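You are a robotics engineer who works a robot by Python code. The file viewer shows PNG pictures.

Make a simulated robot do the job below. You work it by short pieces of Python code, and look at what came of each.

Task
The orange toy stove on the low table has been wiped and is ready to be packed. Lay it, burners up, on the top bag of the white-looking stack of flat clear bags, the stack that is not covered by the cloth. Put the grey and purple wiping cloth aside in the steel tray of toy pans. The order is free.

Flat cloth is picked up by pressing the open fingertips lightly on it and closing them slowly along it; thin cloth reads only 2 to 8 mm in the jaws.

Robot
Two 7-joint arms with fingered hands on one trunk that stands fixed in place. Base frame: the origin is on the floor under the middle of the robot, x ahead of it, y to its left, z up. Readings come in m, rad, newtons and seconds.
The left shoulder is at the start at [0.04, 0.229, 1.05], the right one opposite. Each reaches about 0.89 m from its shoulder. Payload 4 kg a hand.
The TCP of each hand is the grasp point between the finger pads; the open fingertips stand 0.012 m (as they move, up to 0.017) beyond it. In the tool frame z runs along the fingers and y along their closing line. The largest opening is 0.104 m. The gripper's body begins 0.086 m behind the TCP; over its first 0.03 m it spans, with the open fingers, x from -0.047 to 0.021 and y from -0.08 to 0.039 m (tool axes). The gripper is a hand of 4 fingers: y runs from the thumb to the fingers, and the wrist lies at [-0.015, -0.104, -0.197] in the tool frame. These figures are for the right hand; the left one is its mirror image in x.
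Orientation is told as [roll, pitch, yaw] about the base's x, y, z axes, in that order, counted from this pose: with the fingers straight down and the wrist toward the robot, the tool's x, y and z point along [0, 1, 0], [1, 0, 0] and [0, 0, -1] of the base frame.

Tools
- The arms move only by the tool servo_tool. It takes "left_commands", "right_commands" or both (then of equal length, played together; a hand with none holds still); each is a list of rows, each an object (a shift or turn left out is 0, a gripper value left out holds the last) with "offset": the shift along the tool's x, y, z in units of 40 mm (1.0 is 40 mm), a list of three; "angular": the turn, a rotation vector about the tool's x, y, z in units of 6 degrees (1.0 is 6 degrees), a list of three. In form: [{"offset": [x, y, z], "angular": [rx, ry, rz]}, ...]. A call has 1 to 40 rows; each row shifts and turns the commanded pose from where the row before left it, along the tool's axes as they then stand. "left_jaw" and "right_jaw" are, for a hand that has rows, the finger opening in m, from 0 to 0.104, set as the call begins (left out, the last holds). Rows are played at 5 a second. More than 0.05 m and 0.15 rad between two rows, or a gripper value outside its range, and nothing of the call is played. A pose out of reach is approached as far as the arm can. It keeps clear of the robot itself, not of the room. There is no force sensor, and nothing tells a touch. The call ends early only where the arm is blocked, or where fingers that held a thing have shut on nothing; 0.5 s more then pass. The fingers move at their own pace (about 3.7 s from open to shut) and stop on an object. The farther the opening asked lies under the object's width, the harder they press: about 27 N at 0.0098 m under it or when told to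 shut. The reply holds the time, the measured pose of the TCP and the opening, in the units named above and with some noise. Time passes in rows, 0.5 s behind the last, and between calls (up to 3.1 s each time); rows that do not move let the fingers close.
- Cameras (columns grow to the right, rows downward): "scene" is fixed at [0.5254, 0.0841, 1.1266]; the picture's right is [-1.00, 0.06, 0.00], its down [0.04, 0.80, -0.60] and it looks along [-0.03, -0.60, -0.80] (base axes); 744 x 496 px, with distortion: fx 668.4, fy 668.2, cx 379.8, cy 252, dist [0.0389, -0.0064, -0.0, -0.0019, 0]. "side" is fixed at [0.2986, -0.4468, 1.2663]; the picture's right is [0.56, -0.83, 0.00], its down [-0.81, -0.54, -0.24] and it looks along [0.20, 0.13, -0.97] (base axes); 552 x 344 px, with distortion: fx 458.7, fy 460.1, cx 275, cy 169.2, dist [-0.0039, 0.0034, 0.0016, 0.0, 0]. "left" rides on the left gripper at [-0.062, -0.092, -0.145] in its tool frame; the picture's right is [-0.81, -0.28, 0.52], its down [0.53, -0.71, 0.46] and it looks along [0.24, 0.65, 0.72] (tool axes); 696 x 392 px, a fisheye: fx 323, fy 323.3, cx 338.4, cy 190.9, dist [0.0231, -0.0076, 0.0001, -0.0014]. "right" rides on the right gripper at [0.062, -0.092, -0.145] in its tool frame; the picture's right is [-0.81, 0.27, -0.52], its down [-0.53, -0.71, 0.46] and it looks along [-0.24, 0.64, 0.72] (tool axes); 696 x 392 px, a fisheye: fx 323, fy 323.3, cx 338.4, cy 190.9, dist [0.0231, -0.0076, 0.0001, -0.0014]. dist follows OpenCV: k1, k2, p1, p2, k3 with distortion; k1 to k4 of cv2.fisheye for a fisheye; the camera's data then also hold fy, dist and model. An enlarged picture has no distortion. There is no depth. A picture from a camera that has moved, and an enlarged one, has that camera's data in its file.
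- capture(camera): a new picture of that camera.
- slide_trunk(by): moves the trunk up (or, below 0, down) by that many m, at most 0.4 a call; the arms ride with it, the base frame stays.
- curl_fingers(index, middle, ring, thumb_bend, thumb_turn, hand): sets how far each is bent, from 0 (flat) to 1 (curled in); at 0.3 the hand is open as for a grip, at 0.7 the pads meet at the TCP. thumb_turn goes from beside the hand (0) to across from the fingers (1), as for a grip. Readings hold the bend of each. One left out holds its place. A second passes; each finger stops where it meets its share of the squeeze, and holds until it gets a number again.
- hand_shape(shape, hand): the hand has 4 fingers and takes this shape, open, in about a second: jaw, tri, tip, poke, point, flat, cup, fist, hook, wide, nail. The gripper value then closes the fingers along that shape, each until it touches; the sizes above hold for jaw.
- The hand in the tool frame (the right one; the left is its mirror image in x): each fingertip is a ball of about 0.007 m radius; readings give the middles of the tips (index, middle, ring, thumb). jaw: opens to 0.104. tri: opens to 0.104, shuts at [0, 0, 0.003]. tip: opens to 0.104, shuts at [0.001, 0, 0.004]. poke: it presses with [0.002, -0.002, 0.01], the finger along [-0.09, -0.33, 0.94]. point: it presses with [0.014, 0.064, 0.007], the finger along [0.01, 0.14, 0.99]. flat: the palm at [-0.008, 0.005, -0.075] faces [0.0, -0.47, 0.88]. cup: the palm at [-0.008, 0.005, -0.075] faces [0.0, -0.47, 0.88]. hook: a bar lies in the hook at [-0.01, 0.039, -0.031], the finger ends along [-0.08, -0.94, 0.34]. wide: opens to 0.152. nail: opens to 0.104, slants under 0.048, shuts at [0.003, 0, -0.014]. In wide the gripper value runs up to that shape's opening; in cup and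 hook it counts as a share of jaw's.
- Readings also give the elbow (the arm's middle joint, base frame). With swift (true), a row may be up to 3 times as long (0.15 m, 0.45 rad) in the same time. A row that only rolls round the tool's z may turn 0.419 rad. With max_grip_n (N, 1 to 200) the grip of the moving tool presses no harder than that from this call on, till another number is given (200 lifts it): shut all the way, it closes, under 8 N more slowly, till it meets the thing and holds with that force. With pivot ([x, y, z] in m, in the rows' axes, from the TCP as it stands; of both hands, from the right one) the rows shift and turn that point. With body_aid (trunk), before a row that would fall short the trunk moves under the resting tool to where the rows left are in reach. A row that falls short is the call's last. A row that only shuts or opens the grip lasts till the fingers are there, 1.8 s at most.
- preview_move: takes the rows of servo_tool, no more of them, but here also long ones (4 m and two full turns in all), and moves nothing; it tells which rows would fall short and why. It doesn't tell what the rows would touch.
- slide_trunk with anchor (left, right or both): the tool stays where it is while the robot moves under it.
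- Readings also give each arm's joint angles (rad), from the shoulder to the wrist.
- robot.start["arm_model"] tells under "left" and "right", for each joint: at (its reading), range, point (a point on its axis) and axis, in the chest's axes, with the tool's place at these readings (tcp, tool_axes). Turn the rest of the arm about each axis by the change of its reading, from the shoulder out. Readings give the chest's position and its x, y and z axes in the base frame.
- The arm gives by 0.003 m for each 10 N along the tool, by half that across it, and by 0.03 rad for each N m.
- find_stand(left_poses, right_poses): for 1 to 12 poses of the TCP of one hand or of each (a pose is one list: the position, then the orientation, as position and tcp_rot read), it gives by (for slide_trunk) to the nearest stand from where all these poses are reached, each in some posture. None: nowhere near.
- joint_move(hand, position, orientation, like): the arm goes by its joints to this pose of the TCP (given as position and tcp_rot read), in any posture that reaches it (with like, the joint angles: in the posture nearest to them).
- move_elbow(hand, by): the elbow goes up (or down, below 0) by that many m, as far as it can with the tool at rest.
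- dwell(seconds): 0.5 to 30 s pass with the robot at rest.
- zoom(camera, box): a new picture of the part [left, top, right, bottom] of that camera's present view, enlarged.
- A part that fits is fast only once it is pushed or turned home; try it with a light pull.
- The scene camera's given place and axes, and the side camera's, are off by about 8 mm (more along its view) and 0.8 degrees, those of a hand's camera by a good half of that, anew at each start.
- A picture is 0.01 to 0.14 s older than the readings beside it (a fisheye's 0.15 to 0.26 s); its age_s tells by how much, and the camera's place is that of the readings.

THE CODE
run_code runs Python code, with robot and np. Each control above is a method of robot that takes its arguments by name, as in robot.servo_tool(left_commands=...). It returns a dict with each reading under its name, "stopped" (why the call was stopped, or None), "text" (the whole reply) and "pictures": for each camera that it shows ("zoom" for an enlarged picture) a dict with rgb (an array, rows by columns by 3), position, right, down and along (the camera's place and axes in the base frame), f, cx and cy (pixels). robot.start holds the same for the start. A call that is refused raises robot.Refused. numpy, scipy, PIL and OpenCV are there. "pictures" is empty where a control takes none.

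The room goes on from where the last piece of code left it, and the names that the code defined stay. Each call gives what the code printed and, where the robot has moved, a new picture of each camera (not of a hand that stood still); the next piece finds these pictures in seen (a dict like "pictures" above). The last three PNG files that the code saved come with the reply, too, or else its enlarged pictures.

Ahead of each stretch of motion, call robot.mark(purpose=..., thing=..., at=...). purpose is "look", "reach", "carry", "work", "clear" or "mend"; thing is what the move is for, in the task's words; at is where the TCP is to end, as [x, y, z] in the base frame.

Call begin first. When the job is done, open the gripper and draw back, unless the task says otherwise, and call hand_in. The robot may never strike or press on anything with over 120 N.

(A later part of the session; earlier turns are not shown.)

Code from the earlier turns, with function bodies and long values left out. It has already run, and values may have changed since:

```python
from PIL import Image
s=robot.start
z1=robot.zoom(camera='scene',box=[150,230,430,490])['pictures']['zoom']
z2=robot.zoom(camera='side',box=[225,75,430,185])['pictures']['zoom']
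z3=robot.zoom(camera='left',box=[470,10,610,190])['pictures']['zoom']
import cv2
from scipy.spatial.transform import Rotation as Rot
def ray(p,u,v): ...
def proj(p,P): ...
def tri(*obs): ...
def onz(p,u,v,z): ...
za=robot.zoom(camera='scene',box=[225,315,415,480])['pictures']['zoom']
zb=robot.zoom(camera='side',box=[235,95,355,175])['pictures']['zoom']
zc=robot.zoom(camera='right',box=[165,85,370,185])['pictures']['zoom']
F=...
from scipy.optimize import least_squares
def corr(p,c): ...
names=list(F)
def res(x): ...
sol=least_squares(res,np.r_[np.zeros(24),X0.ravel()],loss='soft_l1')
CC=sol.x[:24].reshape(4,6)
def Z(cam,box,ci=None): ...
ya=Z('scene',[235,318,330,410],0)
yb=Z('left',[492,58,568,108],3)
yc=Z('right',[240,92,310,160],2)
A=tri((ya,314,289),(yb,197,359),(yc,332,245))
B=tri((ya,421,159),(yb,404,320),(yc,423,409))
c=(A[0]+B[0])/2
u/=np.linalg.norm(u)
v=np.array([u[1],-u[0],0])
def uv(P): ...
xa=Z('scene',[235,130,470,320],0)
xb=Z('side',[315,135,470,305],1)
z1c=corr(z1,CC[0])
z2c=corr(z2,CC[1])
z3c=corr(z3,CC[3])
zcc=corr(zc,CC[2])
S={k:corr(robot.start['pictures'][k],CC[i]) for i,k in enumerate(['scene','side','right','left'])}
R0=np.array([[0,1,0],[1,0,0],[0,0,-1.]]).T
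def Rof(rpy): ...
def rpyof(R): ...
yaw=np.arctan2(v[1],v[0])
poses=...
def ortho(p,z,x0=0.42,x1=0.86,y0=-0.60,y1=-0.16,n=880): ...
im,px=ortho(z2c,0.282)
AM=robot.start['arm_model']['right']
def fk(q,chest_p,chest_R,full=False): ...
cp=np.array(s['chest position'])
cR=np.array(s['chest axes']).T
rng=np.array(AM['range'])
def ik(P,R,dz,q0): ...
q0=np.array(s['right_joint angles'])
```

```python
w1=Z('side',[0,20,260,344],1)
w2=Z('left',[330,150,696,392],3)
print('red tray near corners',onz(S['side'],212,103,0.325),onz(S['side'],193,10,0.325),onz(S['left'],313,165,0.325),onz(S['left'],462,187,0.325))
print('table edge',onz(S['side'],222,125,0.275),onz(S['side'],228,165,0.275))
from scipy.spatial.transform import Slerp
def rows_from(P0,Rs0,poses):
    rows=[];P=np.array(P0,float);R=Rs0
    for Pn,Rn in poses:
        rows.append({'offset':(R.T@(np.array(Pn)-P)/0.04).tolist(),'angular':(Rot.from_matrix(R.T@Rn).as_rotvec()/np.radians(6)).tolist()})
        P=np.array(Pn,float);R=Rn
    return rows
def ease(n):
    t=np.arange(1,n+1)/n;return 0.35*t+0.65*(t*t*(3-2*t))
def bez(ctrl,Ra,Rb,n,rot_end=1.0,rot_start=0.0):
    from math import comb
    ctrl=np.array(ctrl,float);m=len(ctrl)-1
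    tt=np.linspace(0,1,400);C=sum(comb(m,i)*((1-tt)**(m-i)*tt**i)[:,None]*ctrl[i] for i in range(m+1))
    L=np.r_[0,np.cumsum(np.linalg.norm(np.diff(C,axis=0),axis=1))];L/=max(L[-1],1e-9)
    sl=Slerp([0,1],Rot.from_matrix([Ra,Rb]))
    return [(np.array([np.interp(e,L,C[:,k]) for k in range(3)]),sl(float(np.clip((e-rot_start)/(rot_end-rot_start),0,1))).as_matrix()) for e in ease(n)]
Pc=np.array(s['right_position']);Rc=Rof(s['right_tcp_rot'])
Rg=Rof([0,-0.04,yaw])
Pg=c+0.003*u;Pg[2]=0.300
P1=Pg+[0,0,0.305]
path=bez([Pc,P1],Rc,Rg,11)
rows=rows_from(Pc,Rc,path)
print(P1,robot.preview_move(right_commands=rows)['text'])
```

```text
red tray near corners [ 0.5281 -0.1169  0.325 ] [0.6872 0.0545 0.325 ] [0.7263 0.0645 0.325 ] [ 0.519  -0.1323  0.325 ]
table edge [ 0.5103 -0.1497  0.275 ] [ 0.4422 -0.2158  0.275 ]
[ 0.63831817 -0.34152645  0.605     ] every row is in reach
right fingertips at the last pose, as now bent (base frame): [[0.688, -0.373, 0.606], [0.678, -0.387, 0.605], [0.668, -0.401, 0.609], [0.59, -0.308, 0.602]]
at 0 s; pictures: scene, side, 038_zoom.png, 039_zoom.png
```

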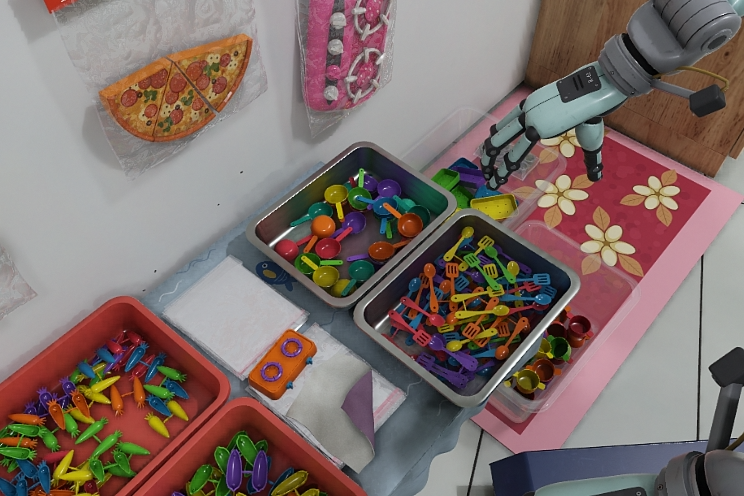

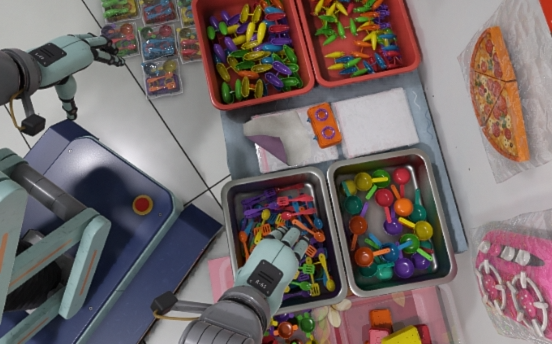

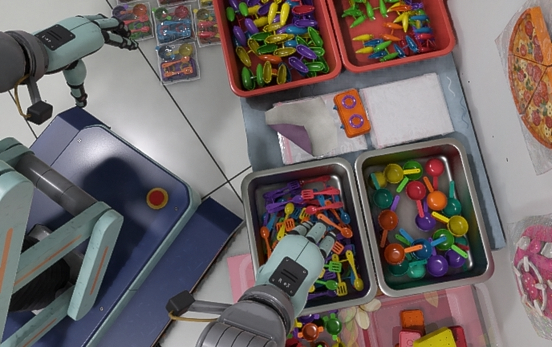

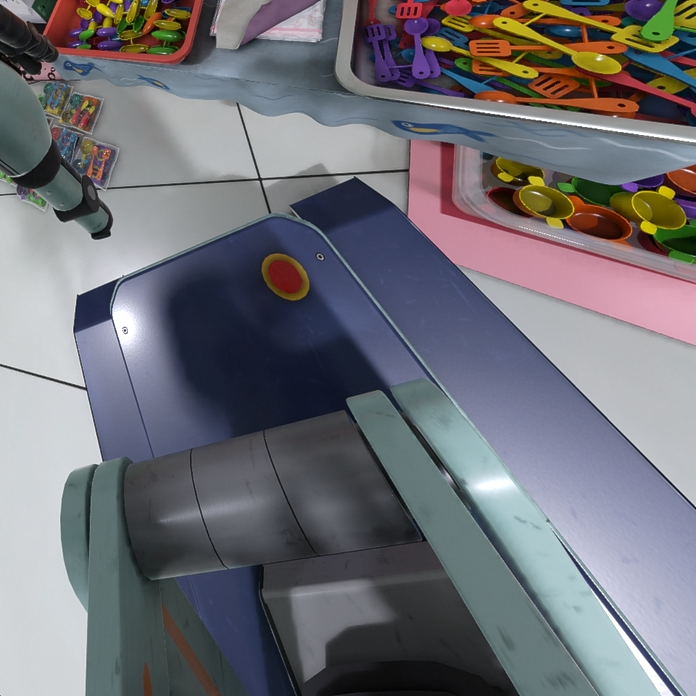

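```python
print('knee front right',tri((w2,420,382),(w1,119,213)),tri((w2,365,393),(w1,104,204)))
print('knee front left',tri((w2,110,458),(w1,22,148)))
robot.mark(purpose='reach',thing='orange toy stove',at=[float(x) for x in Pg])
def show(r):
    print('stopped',r['stopped'],'t',r['t'],'pos',r['right_position'],'rot',r['right_tcp_rot'],'w',r['right_width'],'\ntips',r['right_fingertips'],'bend',r['right_bend'],'\nq',r['right_joint angles'],'elbow',r['right_elbow'],'trunk',r.get('trunk travel left (down, up)'),r.get('chest position'),'left',r['left_position'])
    print('tips base',tips(r).round(4).tolist())
def tips(r):return np.array(r['right_position'])+np.array(r['right_fingertips'])@Rof(r['right_tcp_rot']).T
def go(path,**kw):
    global Pc,Rc
    r=robot.servo_tool(right_commands=rows_from(Pc,Rc,path),**kw)
    Pc,Rc=np.array(path[-1][0]),path[-1][1]
    print('aim',Pc.round(4),rpyof(Rc).round(3));show(r);return r
r=go(path,right_jaw=0.074)
```

```text
knee front right (array([ 0.2117, -0.1207,  0.4085]), [0.0012, 0.0012]) (array([ 0.2114, -0.0912,  0.4117]), [0.0033, 0.0033])
knee front left (array([0.2004, 0.1185, 0.3669]), [0.0063, 0.0063])
aim [ 0.6383 -0.3415  0.605 ] [ 0.   -0.04 -0.63]
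stopped None t 3.2 pos [0.6378, -0.342, 0.6046] rot [0.002, -0.039, -0.629] w 0.0763 
tips [[0.0063, 0.0442, 0.0043], [-0.0111, 0.0432, 0.0045], [-0.0271, 0.044, -0.0002], [-0.0003, -0.0452, 0.0032]] bend [0.41, 0.42, 0.42, 0.4, 0.99] 
q [0.464, 0.298, -0.211, 1.377, -0.113, -1.276, 0.798] elbow [0.2157, -0.3211, 0.7676] trunk [-0.255, 0.252] [0.015, 0.0004, 1.0493] left [0.3809, -0.0304, 0.5735]
tips base [[0.6774, -0.363, 0.602], [0.6663, -0.3765, 0.6018], [0.6574, -0.3898, 0.6065], [0.6012, -0.3157, 0.5996]]
at 3 s; pictures: scene, right, side
```

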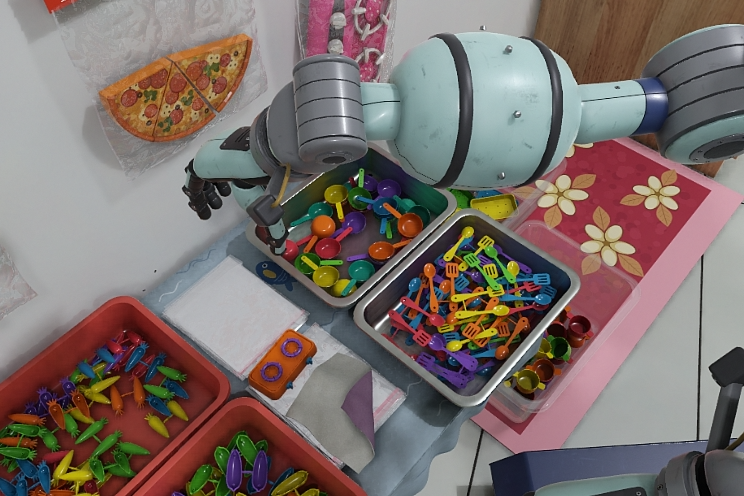

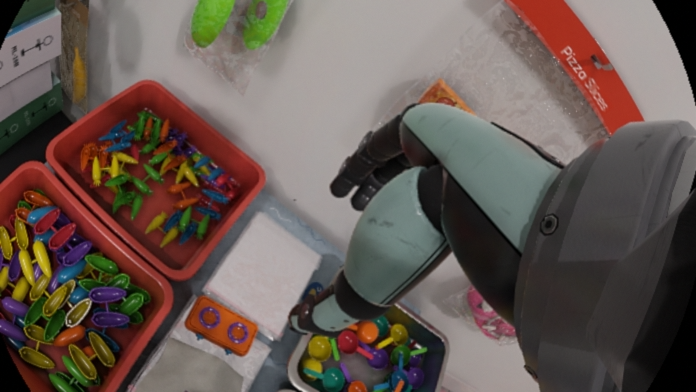

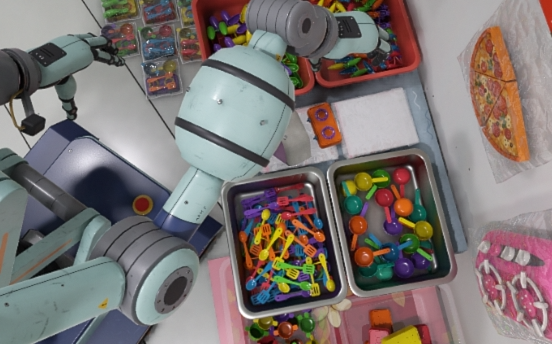

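```python
h1=Z('right',[130,200,340,392])
r=robot.slide_trunk(by=-0.25);show(r)
p=robot.capture(camera='right')['pictures']['right'];h2full=p
print(proj(p,[A[0],B[0]]))
```

```text
stopped the arm was blocked (arm near the robot's body); the commanded pose is now the measured one t 4.0 pos [0.6373, -0.3419, 0.6048] rot [0.0, -0.039, -0.629] w 0.0763 
tips [[0.0063, 0.0442, 0.0043], [-0.0111, 0.0432, 0.0045], [-0.0271, 0.044, -0.0002], [-0.0003, -0.0452, 0.0032]] bend [0.41, 0.42, 0.42, 0.4, 0.99] 
q [0.463, 0.298, -0.211, 1.381, -0.113, -1.278, 0.796] elbow [0.2143, -0.3249, 0.7664] trunk [-0.255, 0.252] [0.0151, 0.0005, 1.0493] left [0.3808, -0.0304, 0.5737]
tips base [[0.6769, -0.3629, 0.6022], [0.6658, -0.3764, 0.602], [0.6569, -0.3897, 0.6067], [0.6007, -0.3156, 0.5998]]
[[205.59117848 317.89014757]
 [233.94002489 332.95573273]]
at 4 s; pictures: scene, side, 044_zoom.png
```

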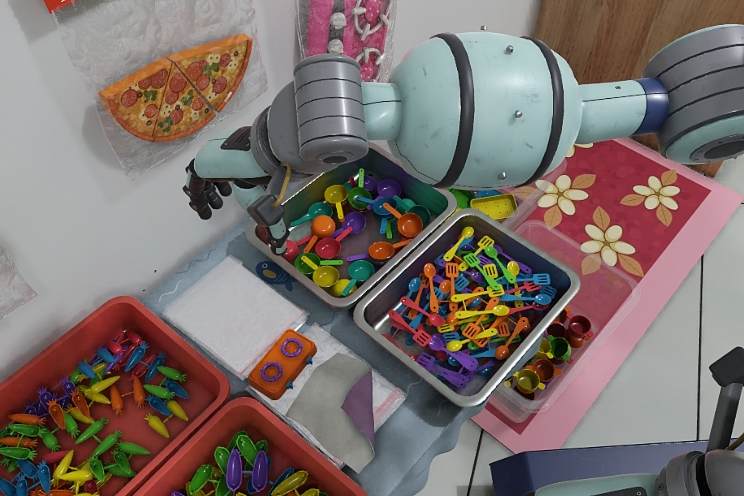

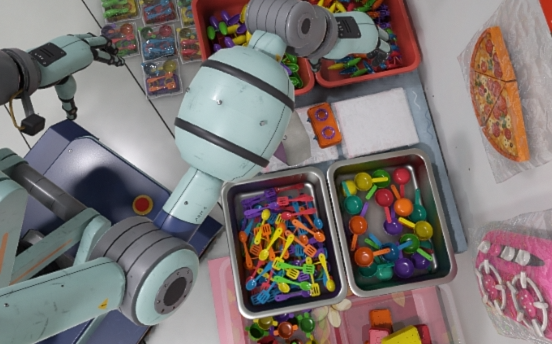

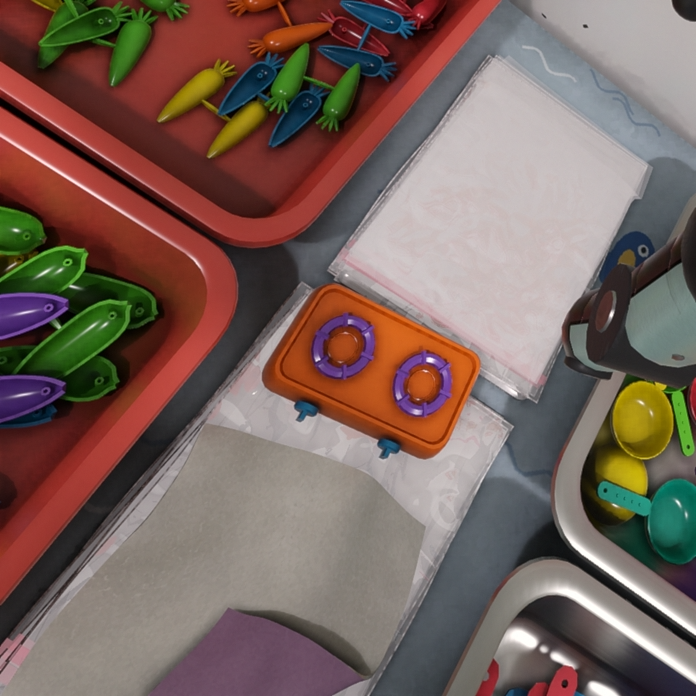

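```python
print(r['text'])
Pc=np.array(r['right_position']);Rc=Rof(r['right_tcp_rot'])
PL=np.array(r['left_position']);RL=Rof(r['left_tcp_rot'])
def pv(P,R=None,hand='right',**kw):
    P0,R0_=(Pc,Rc) if hand=='right' else (PL,RL)
    try: return robot.preview_move(**{hand+'_commands':rows_from(P0,R0_,[(np.array(P,float),R0_ if R is None else R)])},**kw)['text']
    except robot.Refused as e: return 'REFUSED '+str(e)
print(pv(Pg,Rg))
print(pv([.697,-.423,.3],Rg))
for d in([0,0,-.1],[0,0,-.25],[-.03,0,0],[-.06,0,0],[0.0,0.15,0],[.05,.05,0]):print(d,pv(PL+d,hand='left'))
for P in ([.381,-.03,.323],[.381,-.03,.573],[.42,.1,.323],[.38,.25,.323]):
    print(P,robot.find_stand(left_poses=[P+[0,0,0]],right_poses=[list(Pg)+[0,-.04,yaw]])['text'])
```

```text
t: 4.0
left_position: [0.3808, -0.0304, 0.5737]
left_tcp_rot: [-0.002, 0.003, 0.002]
left_width: 0.1037
left_shape: jaw
left_bend: [0.3, 0.3, 0.3, 0.3, 0.97]
left_fingertips: [[-0.0062, 0.0576, 0.0034], [0.0117, 0.0586, 0.0039], [0.0281, 0.0598, -0.0002], [-0.0006, -0.0594, 0.0024]]
left_joint angles: [0.557, 0.291, -1.431, 1.908, -0.059, -1.604, 1.436]
left_elbow: [0.2211, 0.3016, 0.7626]
left hand out of reach, approached as far as the arm can: row 1 (row 1: the arm would meet the robot's body; short by 0.249 m and 0.0 rad)
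right_position: [0.6373, -0.3419, 0.6048]
right_tcp_rot: [0.0, -0.039, -0.629]
right_width: 0.0763
right_shape: jaw
right_bend: [0.41, 0.42, 0.42, 0.4, 0.99]
right_fingertips: [[0.0063, 0.0442, 0.0043], [-0.0111, 0.0432, 0.0045], [-0.0271, 0.044, -0.0002], [-0.0003, -0.0452, 0.0032]]
right_joint angles: [0.463, 0.298, -0.211, 1.381, -0.113, -1.278, 0.796]
right_elbow: [0.2143, -0.3249, 0.7664]
trunk travel left (down, up): [-0.255, 0.252]
chest position: [0.0151, 0.0005, 1.0493]
chest axes: [[0.9999, 0.0001, -0.0135], [-0.0001, 1.0, 0.0], [0.0135, 0.0, 0.9999]]
stopped: the arm was blocked (arm near the robot's body); the commanded pose is now the measured one
right hand would fall short: row 1 (row 1: the arm is stretched; short by 0.121 m and 0.0 rad; the last pose is in reach with the trunk moved by -0.2 m; with body_aid the robot looks for a place from which the rows are in reach)
right fingertips at the last pose, as now bent (base frame): [[0.678, -0.363, 0.299], [0.668, -0.377, 0.299], [0.658, -0.389, 0.303], [0.603, -0.315, 0.296]]
right hand would fall short: row 1 (row 1: the arm is stretched; short by 0.171 m and 0.0 rad; the last pose is in reach with the trunk moved by -0.25 m; with body_aid the robot looks for a place from which the rows are in reach)
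right fingertips at the last pose, as now bent (base frame): [[0.737, -0.444, 0.299], [0.727, -0.458, 0.299], [0.717, -0.471, 0.303], [0.661, -0.397, 0.297]]
[0, 0, -0.1] every row is in reach
left fingertips at the last pose, as now bent (base frame): [[0.439, -0.036, 0.471], [0.44, -0.019, 0.47], [0.441, -0.002, 0.474], [0.322, -0.03, 0.472]]
[0, 0, -0.25] every row is in reach
left fingertips at the last pose, as now bent (base frame): [[0.439, -0.035, 0.321], [0.44, -0.018, 0.32], [0.441, -0.001, 0.324], [0.322, -0.03, 0.322]]
[-0.03, 0, 0] every row is in reach
left fingertips at the last pose, as now bent (base frame): [[0.409, -0.036, 0.571], [0.41, -0.019, 0.57], [0.411, -0.002, 0.574], [0.292, -0.03, 0.572]]
[-0.06, 0, 0] every row is in reach
left fingertips at the last pose, as now bent (base frame): [[0.379, -0.036, 0.571], [0.38, -0.019, 0.57], [0.381, -0.002, 0.574], [0.262, -0.03, 0.572]]
[0.0, 0.15, 0] every row is in reach
left fingertips at the last pose, as now bent (base frame): [[0.439, 0.114, 0.571], [0.44, 0.131, 0.57], [0.441, 0.148, 0.574], [0.322, 0.12, 0.572]]
[0.05, 0.05, 0] every row is in reach
left fingertips at the last pose, as now bent (base frame): [[0.489, 0.014, 0.571], [0.49, 0.031, 0.57], [0.491, 0.048, 0.574], [0.372, 0.02, 0.572]]
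[0.381, -0.03, 0.323] by: None
[0.381, -0.03, 0.573] by: -0.2
[0.42, 0.1, 0.323] by: -0.2
[0.38, 0.25, 0.323] by: -0.2
at 4 s; pictures: scene, side
```

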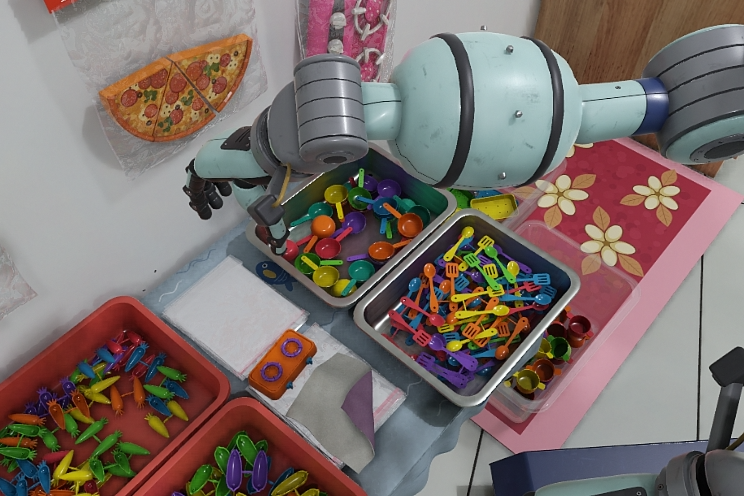

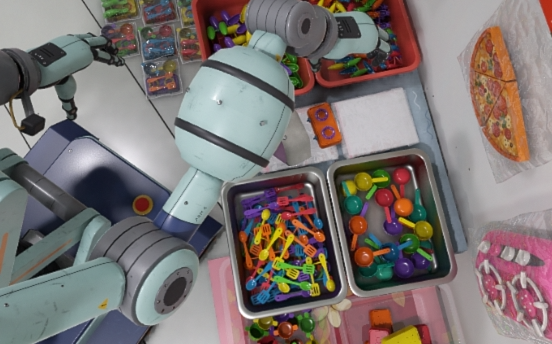

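```python
AMr=AM
AM=robot.start['arm_model']['left']
q=np.array(r['left_joint angles'])
Pm,Rm=fk(q,cp,cR)
for dz in np.arange(0,-0.26,-0.025):
    q,e=ik(Pm,Rm,dz,q);print(round(dz,3),q.round(2),round(e,4),fk(q,cp+[0,0,dz],cR,True)[2][3].round(3))
AM=AMr
rowsL=rows_from(PL,RL,[(PL+[0,0,0.025*i],RL) for i in range(1,11)])
print(robot.preview_move(left_commands=rowsL)['text'])
```

```text
0.0 [ 0.56  0.29 -1.43  1.91 -0.06 -1.6   1.44] 0.0 [0.224 0.299 0.764]
-0.025 [ 0.58  0.29 -1.41  1.97 -0.03 -1.67  1.42] 0.0 [0.23  0.299 0.744]
-0.05 [ 0.6   0.28 -1.39  2.02 -0.   -1.73  1.4 ] 0.0 [0.237 0.297 0.723]
-0.075 [ 0.63  0.27 -1.36  2.08  0.03 -1.8   1.38] 0.0 [0.245 0.294 0.703]
-0.1 [ 0.65  0.26 -1.33  2.12  0.06 -1.87  1.36] 0.0 [0.253 0.289 0.683]
-0.125 [ 0.68  0.24 -1.3   2.16  0.09 -1.93  1.34] 0.0 [0.262 0.283 0.664]
-0.15 [ 0.71  0.22 -1.27  2.2   0.13 -2.    1.33] 0.0 [0.271 0.275 0.646]
-0.175 [ 0.94  0.24 -1.4   2.22  0.36 -2.01  1.55] 0.0 [0.321 0.283 0.678]
-0.2 [ 1.09  0.24 -1.44  2.25  0.51 -2.01  1.67] 0.0 [0.346 0.283 0.696]
-0.225 [ 1.2   0.24 -1.45  2.26  0.64 -2.01  1.74] 0.0 [0.361 0.281 0.705]
-0.25 [ 1.3   0.23 -1.44  2.27  0.75 -2.01  1.79] 0.0 [0.371 0.279 0.711]
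every row is in reach
left fingertips at the last pose, as now bent (base frame): [[0.438, -0.035, 0.821], [0.439, -0.018, 0.82], [0.44, -0.001, 0.824], [0.321, -0.029, 0.822]]
at 4 s; pictures: scene, side
```

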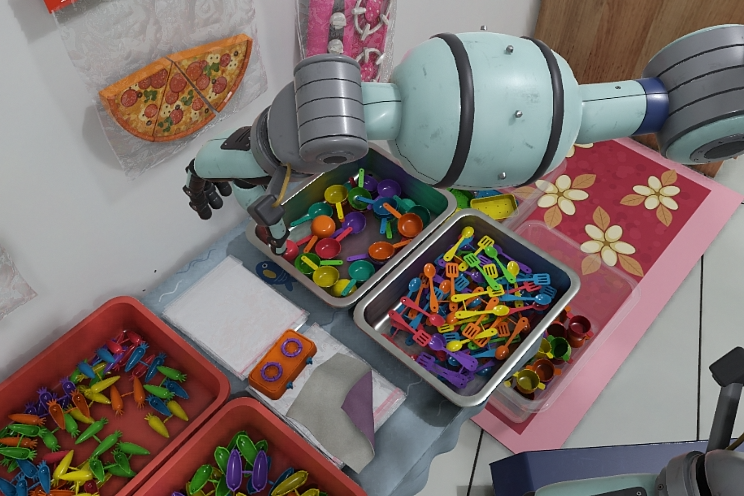

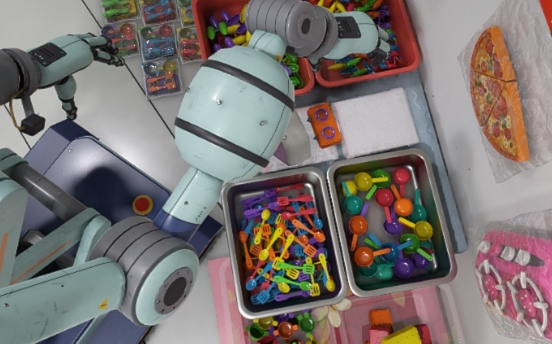

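```python
robot.mark(purpose='reach',thing='orange toy stove',at=[float(x) for x in Pg])
r=robot.slide_trunk(by=-0.25,anchor='left');print(r['text']);show(r)
p=robot.capture(camera='right')['pictures']['right'];h2full=p
print(proj(p,[A[0],B[0]]))
```

```text
t: 11.8
left_position: [0.3835, -0.0297, 0.5742]
left_tcp_rot: [-0.002, 0.002, 0.002]
left_width: 0.1035
left_shape: jaw
left_bend: [0.3, 0.3, 0.3, 0.3, 0.97]
left_fingertips: [[-0.0062, 0.0576, 0.0034], [0.0117, 0.0586, 0.0039], [0.0281, 0.0598, -0.0002], [-0.0006, -0.0594, 0.0024]]
left_joint angles: [1.246, 0.225, -1.407, 2.272, 0.705, -2.042, 1.744]
left_elbow: [0.3639, 0.2728, 0.6983]
right_position: [0.6356, -0.3418, 0.3571]
right_tcp_rot: [0.0, -0.039, -0.629]
right_width: 0.0763
right_shape: jaw
right_bend: [0.41, 0.42, 0.42, 0.4, 0.99]
right_fingertips: [[0.0063, 0.0442, 0.0043], [-0.0111, 0.0432, 0.0045], [-0.0271, 0.044, -0.0002], [-0.0003, -0.0452, 0.0032]]
right_joint angles: [0.471, 0.297, -0.216, 1.365, -0.113, -1.271, 0.799]
right_elbow: [0.2174, -0.3257, 0.5198]
trunk travel left (down, up): [-0.005, 0.502]
chest position: [0.0111, -0.0001, 0.8015]
chest axes: [[0.9999, 0.0, -0.0136], [0.0, 1.0, 0.0], [0.0136, 0.0, 0.9999]]
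stopped None t 11.8 pos [0.6356, -0.3418, 0.3571] rot [0.0, -0.039, -0.629] w 0.0763 
tips [[0.0063, 0.0442, 0.0043], [-0.0111, 0.0432, 0.0045], [-0.0271, 0.044, -0.0002], [-0.0003, -0.0452, 0.0032]] bend [0.41, 0.42, 0.42, 0.4, 0.99] 
q [0.471, 0.297, -0.216, 1.365, -0.113, -1.271, 0.799] elbow [0.2174, -0.3257, 0.5198] trunk [-0.005, 0.502] [0.0111, -0.0001, 0.8015] left [0.3835, -0.0297, 0.5742]
tips base [[0.6752, -0.3628, 0.3545], [0.6641, -0.3763, 0.3543], [0.6552, -0.3896, 0.359], [0.599, -0.3155, 0.3521]]
[[272.13304387 262.02230588]
 [324.86124798 291.54204813]]
at 12 s; pictures: scene, right, side
```

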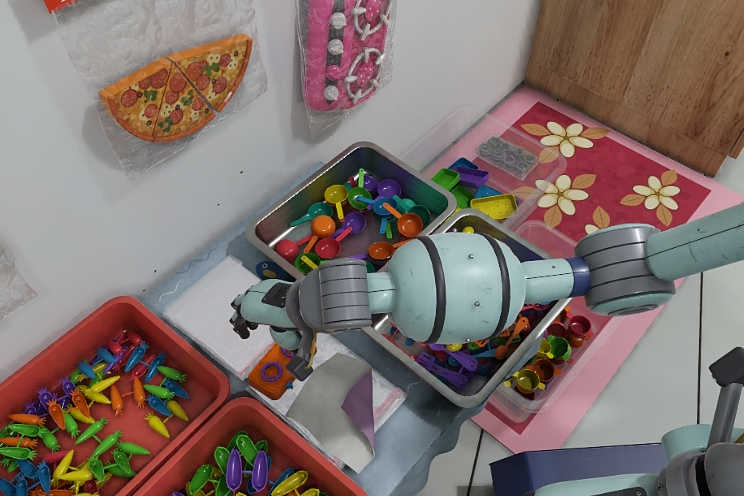

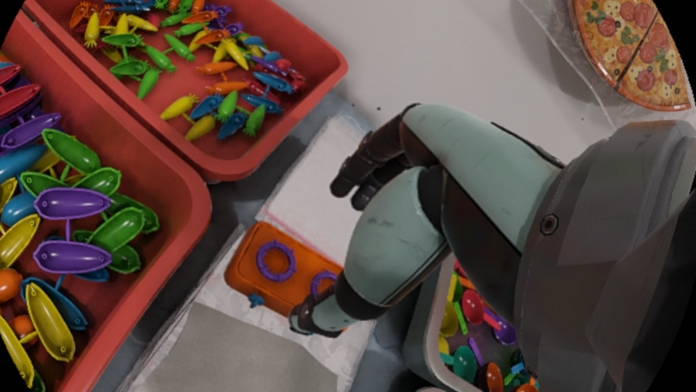

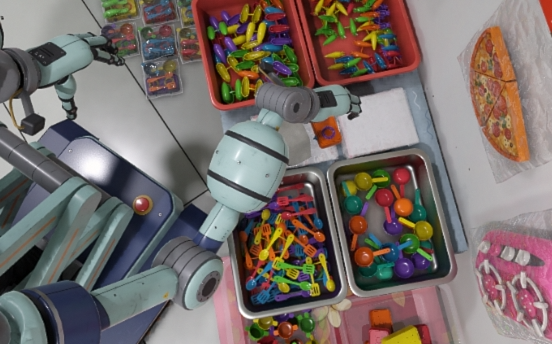

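```python
r_hover=r
h2=Z('right',[170,130,400,392])
l2=Z('left',[470,0,610,130])
s2=Z('scene',[215,270,345,410])
```

```text
at 12 s; pictures: 066_zoom.png, 067_zoom.png, 068_zoom.png
```

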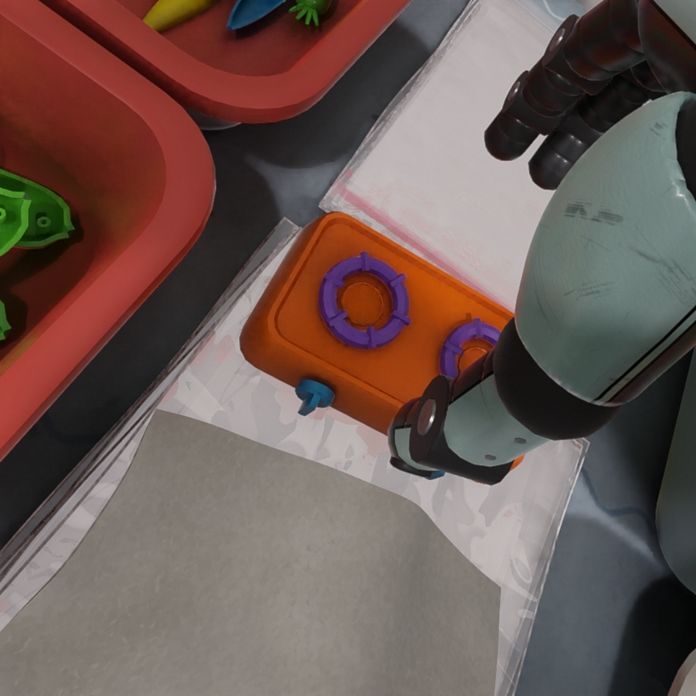

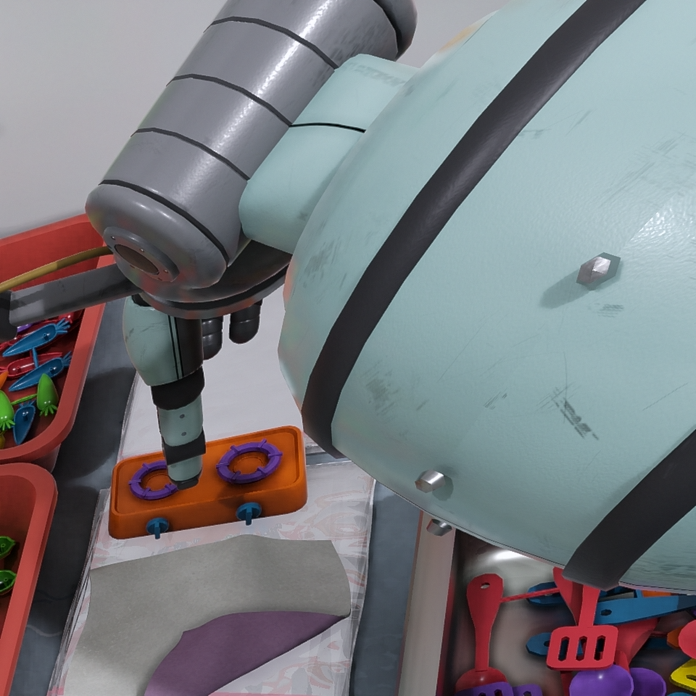

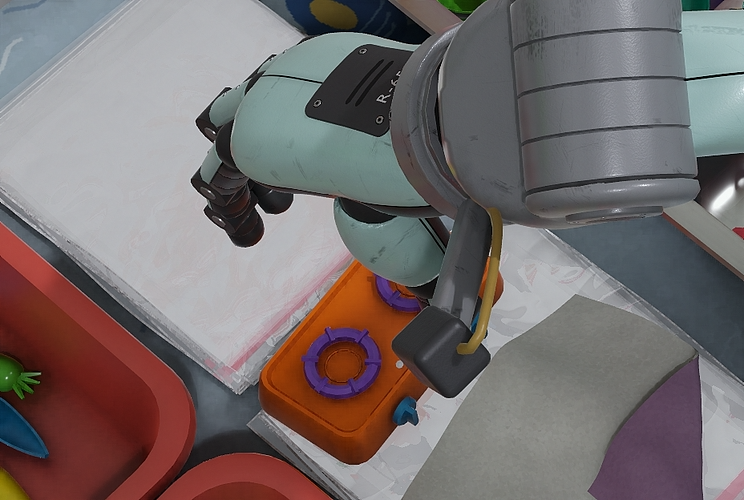

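```python
def uncorr(p,c):
    q=dict(p);R=Rot.from_rotvec(c[3:]).as_matrix().T
    q['position']=p['position']-c[:3]
    for k in('right','down','along'):q[k]=R@p[k]
    return q
ya0,yb0,yc0=uncorr(ya,CC[0]),uncorr(yb,CC[3]),uncorr(yc,CC[2])
def corr2(p,c,e=None):
    Rm=np.stack([p['right'],p['down'],p['along']],1)
    q=dict(p);q['position']=p['position']+Rm@c[:3]
    Rn=Rm@Rot.from_rotvec(c[3:]+(0 if e is None else e)).as_matrix()
    q['right'],q['down'],q['along']=Rn.T
    return q
views=[(za,0),(z1,0),(ya0,0),(s2,0),(zb,1),(z2,1),(zc,2),(yc0,2),(h1,2),(h2,2),(z3,3),(yb0,3),(l2,3)]
vid={id(p):(i,k) for i,(p,k) in enumerate(views)}
G={
'burnA':[(ya0,314,291),(zb,391,85),(yc0,331,247),(yb0,197,361),(h1,343,345),(h2,364,301)],
'burnB':[(ya0,421,161),(zb,420,162),(yc0,422,411),(yb0,404,322),(h1,423,384),(l2,250,461)],
'knobA':[(ya0,425,378),(yb0,196,488),(yc0,177,295),(h1,301,416),(h2,307,406),(l2,157,531)],
'knobB':[(ya0,530,244),(yb0,402,455),(yc0,267,463),(h1,385,453),(l2,248,517)],
'flap':F['flap']+[(h1,229,608),(l2,183,632)],
'foldR':F['foldR']+[(h1,368,679),(l2,349,616)],
'clothC1':F['clothC1'],
'clothC2':[(za,267,306),(z3,97,465),(h1,205,424),(h2,157,409),(l2,90,569),(yb0,42,568)],
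'clothC3':[(yc0,260,635),(h1,425,527),(h2,500,588),(l2,331,541),(s2,576,294),(ya0,676,186),(zb,346,267)],
'clothE':[(h1,366,474),(h2,417,503),(l2,245,534),(zb,341,196)],
's1a':[(ya0,549,23),(zb,465,277),(z3,393,352),(h1,513,427),(h2,589,441)],
's1c':[(ya0,168,386),(h1,302,282),(h2,284,217),(yb0,66,386)],
's2nl':[(ya0,157,338),(h1,328,270),(h2,319,206)],
's2far_r':F['s2far_r']+[(h1,652,168)],
's2far_l':F['s2far_l']+[(h1,497,55)],
}
T=tips(r_hover)
K_=[(T[0],h2,507,138),(T[1],h2,551,168),(T[0],s2,246,229),(T[1],s2,276,196)]
n2=list(G);X0=np.array([tri(*G[k])[0] for k in n2]);nv=len(views)
def res2(x):
    C=x[:24].reshape(4,6);E=x[24:24+3*nv].reshape(nv,3);X=x[24+3*nv:].reshape(-1,3);r=[]
    Q=[corr2(p,C[k],E[i]) for i,(p,k) in enumerate(views)]
    for k,P in zip(n2,X):
        for p,a,b in G[k]: r+=list((proj(Q[vid[id(p)][0]],P)[0]-[a,b])/2.0)
    for P,p,a,b in K_: r+=list((proj(Q[vid[id(p)][0]],P)[0]-[a,b])/4.0)
    for i in range(4):
        s_=1 if i<2 else .6
        r+=list(C[i,:3]/(0.006*s_))+list(C[i,3:]/(0.009*s_))
    for i,(p,k) in enumerate(views): r+=list(E[i]/(0.0015 if k>=2 else 0.0002))
    return np.array(r)
so2=least_squares(res2,np.r_[np.zeros(24+3*nv),X0.ravel()],loss='soft_l1',x_scale=0.001)
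C2=so2.x[:24].reshape(4,6);print(C2.round(4))
W=dict(zip(n2,so2.x[24+3*nv:].reshape(-1,3)))
for k in W:print(k,W[k].round(4),uv(W[k]))
print(np.abs(so2.fun).max(),np.sqrt((so2.fun**2).mean()))
for P,p,a,b in K_:print(proj(corr2(p,C2[vid[id(p)][1]]),P)[0].round(1),a,b)
print(proj(corr2(h2,C2[2]),T[3]),proj(corr2(l2,C2[3]),T))
```

```text
[[ 0.001  -0.0005 -0.004  -0.0028  0.0041  0.0078]
 [-0.0019  0.0016 -0.0016 -0.0052 -0.002  -0.0014]
 [ 0.0043  0.0025 -0.0012 -0.0051 -0.0012  0.0066]
 [ 0.0005 -0.0008 -0.0019  0.0023  0.0175  0.0005]]
burnA [ 0.6455 -0.3322  0.3024] [1.470e-02 3.000e-04 3.024e-01]
burnB [ 0.6191 -0.3676  0.3024] [-2.940e-02 -2.000e-04  3.024e-01]
knobA [ 0.619  -0.3124  0.2909] [ 0.0152 -0.0328  0.2909]
knobB [ 0.5925 -0.3472  0.2912] [-0.0286 -0.0336  0.2912]
flap [ 0.5539 -0.2808  0.2869] [ 0.0023 -0.104   0.2869]
foldR [ 0.5087 -0.3318  0.2941] [-0.0655 -0.1104  0.2941]
clothC1 [ 0.5344 -0.1942  0.2795] [ 0.0607 -0.1708  0.2795]
clothC2 [ 0.6275 -0.2746  0.2859] [ 0.0507 -0.0482  0.2859]
clothC3 [ 0.5561 -0.3647  0.2855] [-0.0641 -0.0528  0.2855]
clothE [ 0.5861 -0.3411  0.2892] [-0.0274 -0.0424  0.2892]
s1a [ 0.5874 -0.4172  0.2827] [-0.0881  0.0035  0.2827]
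s1c [ 0.6846 -0.3198  0.2793] [0.0478 0.0246 0.2793]
s2nl [ 0.6881 -0.3331  0.2792] [0.0392 0.0353 0.2792]
s2far_r [ 0.7193 -0.5468  0.2852] [-0.115   0.1864  0.2852]
s2far_l [ 0.81   -0.4488  0.2873] [0.0175 0.2019 0.2873]
3.23584500123869 0.589780342798273
[507.4 135.6] 507 138
[552.4 168.4] 551 168
[245.7 229. ] 246 229
[277.5 196. ] 276 196
[[425.54296756 438.85750624]] [[170.74403337 353.44470283]
 [208.01697948 344.9926969 ]
 [244.08630561 326.95957501]
 [185.85277888 468.7696467 ]]
at 12 s; pictures: none, as the robot has not moved
```

```python
CI={'scene':0,'side':1,'right':2,'left':3}
def Z2(cam,box):return corr2(robot.zoom(camera=cam,box=box)['pictures']['zoom'],C2[CI[cam]])
c=(W['burnA']+W['burnB'])/2
Pc=np.array(r['right_position']);Rc=Rof(r['right_tcp_rot'])
Pg=c+0.002*u+0.0005*v;Pg[2]=0.297
robot.mark(purpose='reach',thing='orange toy stove',at=[float(x) for x in Pg])
r=go(bez([Pc,Pg+[0,0,0.03],Pg],Rc,Rg,6),right_jaw=0.065)
h3=Z2('right',[230,140,420,370]);s3=Z2('scene',[225,300,345,410]);l3=Z2('left',[480,20,590,115])
```

```text
aim [ 0.6338 -0.3486  0.297 ] [ 0.   -0.04 -0.63]
stopped None t 13.4 pos [0.6373, -0.3497, 0.3009] rot [0.004, -0.049, -0.629] w 0.0653 
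tips [[0.007, 0.0395, 0.0034], [-0.0115, 0.0391, 0.0035], [-0.0269, 0.0417, 0.0005], [0.0002, -0.0402, 0.0033]] bend [0.45, 0.45, 0.45, 0.45, 0.99] 
q [0.454, 0.279, -0.222, 1.204, -0.154, -1.094, 0.845] elbow [0.2127, -0.317, 0.5148] trunk [-0.005, 0.502] [0.0104, 0.0002, 0.8006] left [0.3831, -0.0296, 0.5743]
tips base [[0.6735, -0.3673, 0.2995], [0.6623, -0.3821, 0.2993], [0.6552, -0.396, 0.3023], [0.6051, -0.326, 0.2956]]
at 14 s; pictures: scene, right, side, 070_zoom.png, 071_zoom.png, 072_zoom.png
```

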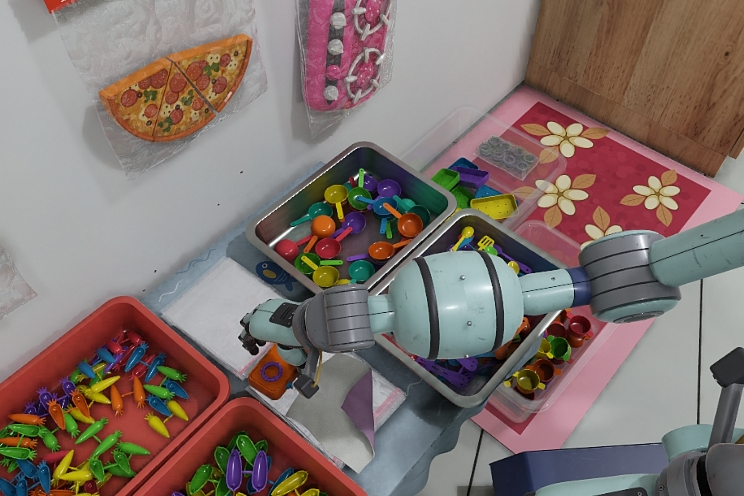

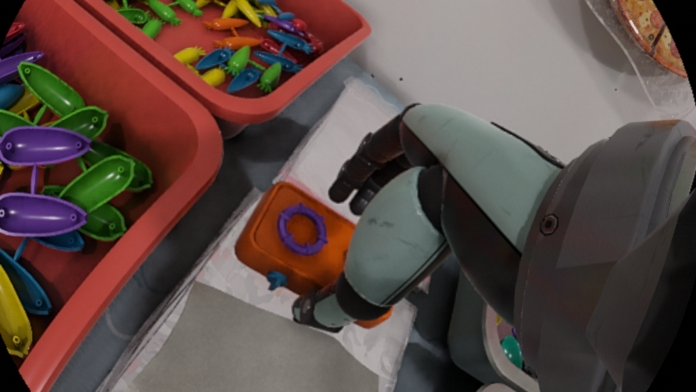

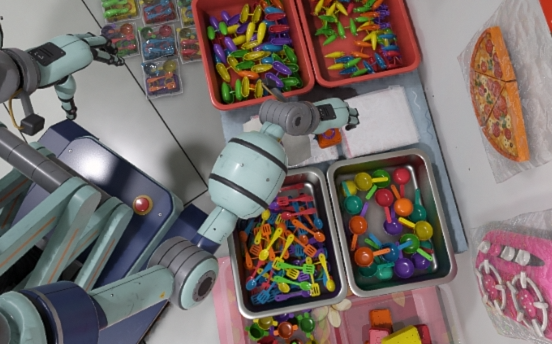

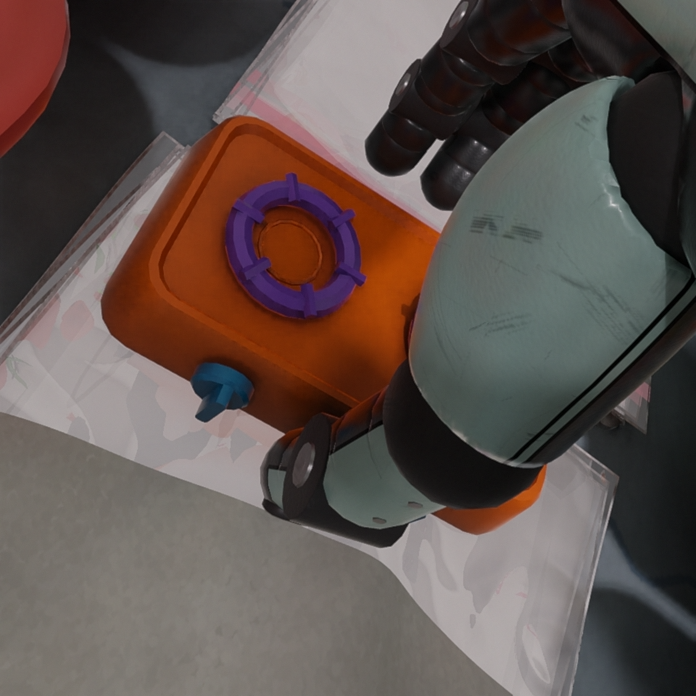

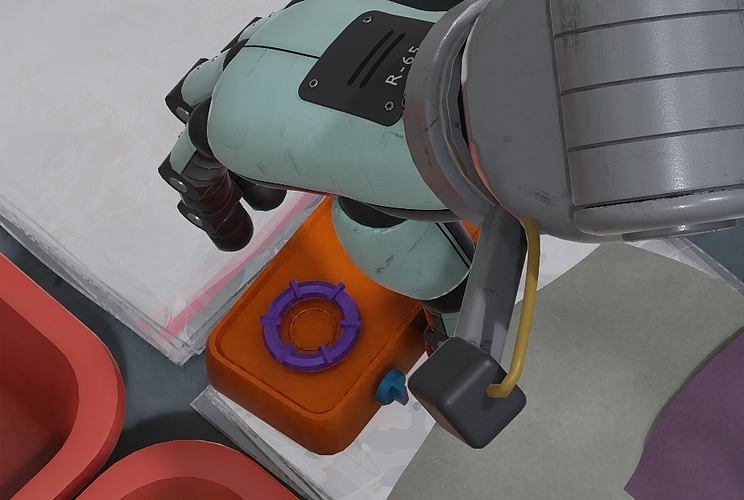

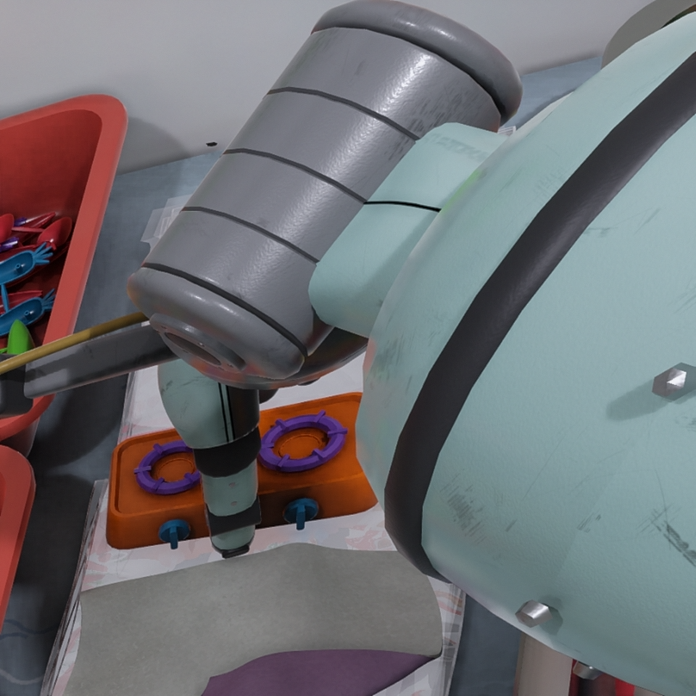

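```python
rr=robot.capture(camera='right');print(rr['text'])
l4=Z2('left',[512,80,544,108]);h4=Z2('right',[265,270,345,345]);d4=Z2('side',[305,90,375,150])
T=tips(r)
print(proj(l4,T[3]),proj(h4,T[3]),proj(d4,T), l4['f'],h4['f'])
print(tri((l3,233,552),(h3,270,492)))
print(proj(h3,[W['burnA'],W['knobA']]),proj(l3,[W['burnB'],W['knobA'],W['knobB']]),proj(s3,[W['burnA'],T[0],T[1]]))
print(fk(r['right_joint angles'],np.array(r['chest position']),np.array(r['chest axes']).T)[0]-r['right_position'])
print(fk(r_hover['right_joint angles'],np.array(r_hover['chest position']),np.array(r_hover['chest axes']).T)[0]-r_hover['right_position'])
print(robot.preview_move(right_commands=[{'offset':[0,0,0]}])['text'])
```

```text
taken
[[341.54651468 387.87240342]] [[369.90604989 342.25022725]] [[283.98941537 136.73921407]
 [300.78854646 180.03846246]
 [322.90960496 211.32158141]
 [ 96.54530985 222.3329419 ]] 2596.4 2545.5
(array([ 0.6047, -0.3266,  0.2828]), [0.0007, 0.0007])
[[294.41542954 252.27461086]
 [205.75237017 418.04439514]] [[302.7515531  442.74318265]
 [175.02892818 543.46640049]
 [302.04506435 524.07961789]] [[311.44419413 325.29432604]
 [224.35839456 230.85631401]
 [263.170551   186.60387854]]
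[-0.00833502 -0.00114121  0.00714661]
[-0.00687927 -0.00090223  0.00776905]
every row is in reach
right fingertips at the last pose, as now bent (base frame): [[0.671, -0.367, 0.294], [0.661, -0.381, 0.294], [0.653, -0.395, 0.298], [0.604, -0.326, 0.292]]
at 14 s; pictures: scene, side, 075_zoom.png, 076_zoom.png, 077_zoom.png
```

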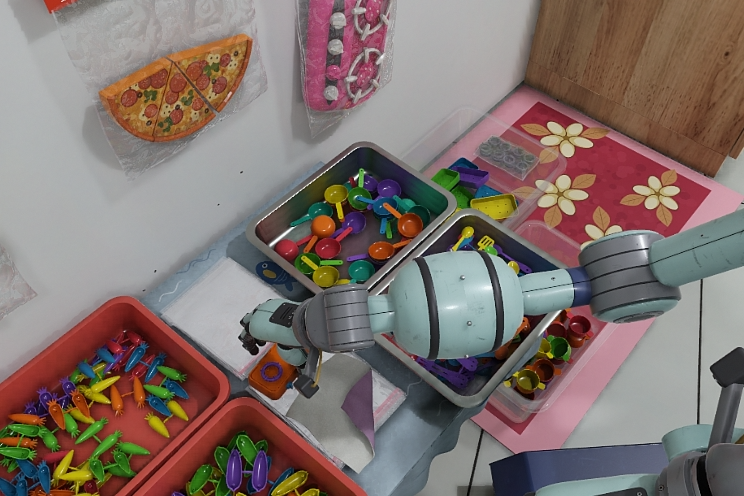

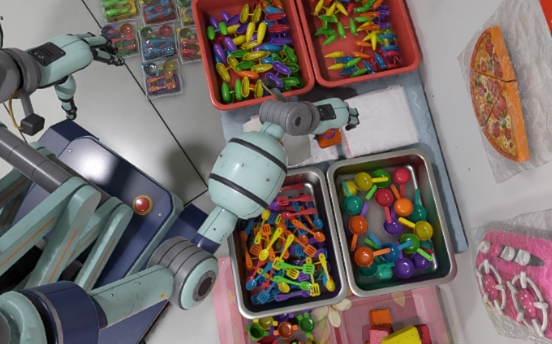

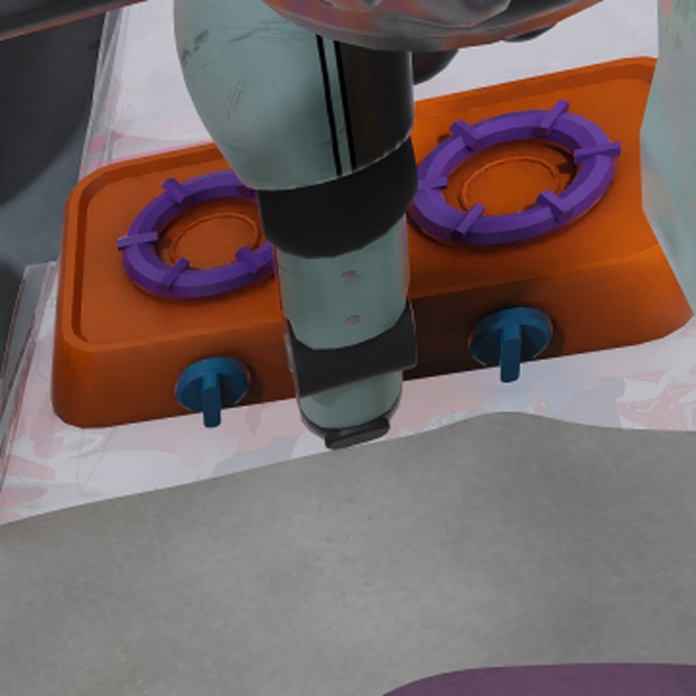

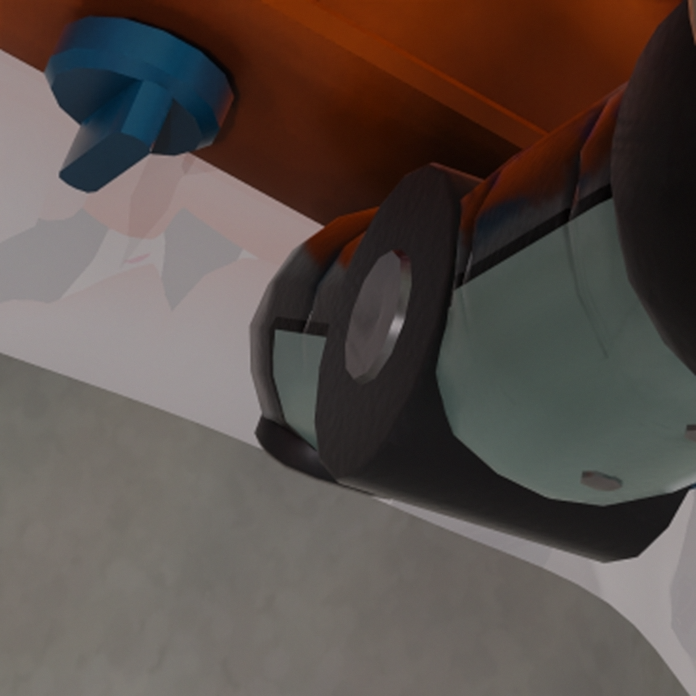

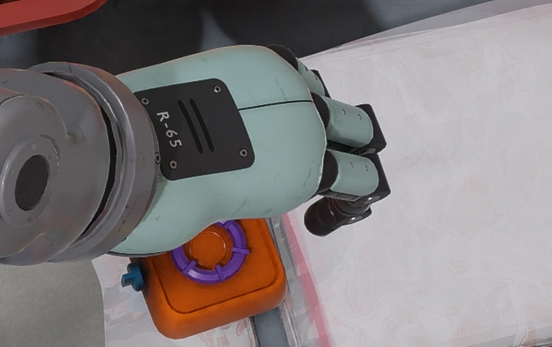

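```python
p0=robot.start['pictures']['right']
Rcam0=np.stack([h2['right'],h2['down'],h2['along']],1)
Rt_c=Rof(r_hover['right_tcp_rot']).T@Rcam0
def tcp_now():
    p=robot.capture(camera='right')['pictures']['right']
    R=np.stack([p['right'],p['down'],p['along']],1)@Rt_c.T
    return (p['position']-R@np.array([0.062,-0.092,-0.145])).round(4),rpyof(R).round(4)
for i in range(3):print(tcp_now())
print(h2['position']-Rof(r_hover['right_tcp_rot'])@np.array([0.062,-0.092,-0.145]))
print('stove bottom front A',tri((h3,108,330),(s3,330,454),(l3,110,546)))
print('nail',tri((l4,326,438),(h4,257,430)))
print('cloth c2',tri((l3,81,592),(corr2(h2,C2[2]),157,409)))
```

```text
(array([ 0.6374, -0.3504,  0.301 ]), array([ 0.004 , -0.0519, -0.629 ]))
(array([ 0.6374, -0.3504,  0.301 ]), array([ 0.004 , -0.0519, -0.629 ]))
(array([ 0.6374, -0.3504,  0.301 ]), array([ 0.004 , -0.0519, -0.629 ]))
[ 0.63683083 -0.3428462   0.35589735]
stove bottom front A (array([ 0.6402, -0.298 ,  0.2865]), [0.0015, 0.0008, 0.0008])
nail (array([ 0.6024, -0.3209,  0.2891]), [0.0002, 0.0002])
cloth c2 (array([ 0.6275, -0.2745,  0.2864]), [0.0001, 0.0001])
at 14 s; pictures: none, as the robot has not moved
```

```python
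Pc=np.array([0.6355,-0.3493,0.296])
cs=(W['s2far_r']+W['s2far_l']+W['s2nl']+np.array([0.6011-.0043,-0.4265-.006,0.283]))/4;print(cs)
a_=np.array([np.cos(-0.75),np.sin(-0.75),0])
for pitch in(0,-0.015,-0.04):
  for yw in(-0.63,-0.72):
    for back in(0,0.008,0.015,0.022):
        P=cs-back*a_;P[2]=0.301
        print(pitch,yw,back,pv(P,Rof([0,pitch,yw])).split('\n')[0][:110])
```

```text
[ 0.70356962 -0.4403089   0.2836748 ]
0 -0.63 0 every row is in reach
0 -0.63 0.008 every row is in reach
0 -0.63 0.015 every row is in reach
0 -0.63 0.022 every row is in reach
0 -0.72 0 right hand would fall short: row 1 (row 1: the arm is stretched; short by 0.004 m and 0.0 rad; no clear postur
0 -0.72 0.008 every row is in reach
0 -0.72 0.015 every row is in reach
0 -0.72 0.022 every row is in reach
-0.015 -0.63 0 every row is in reach
-0.015 -0.63 0.008 every row is in reach
-0.015 -0.63 0.015 every row is in reach
-0.015 -0.63 0.022 every row is in reach
-0.015 -0.72 0 every row is in reach
-0.015 -0.72 0.008 every row is in reach
-0.015 -0.72 0.015 every row is in reach
-0.015 -0.72 0.022 every row is in reach
-0.04 -0.63 0 every row is in reach
-0.04 -0.63 0.008 every row is in reach
-0.04 -0.63 0.015 every row is in reach
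-0.04 -0.63 0.022 every row is in reach
-0.04 -0.72 0 every row is in reach
-0.04 -0.72 0.008 every row is in reach
-0.04 -0.72 0.015 every row is in reach
-0.04 -0.72 0.022 every row is in reach
at 14 s; pictures: scene, side
```

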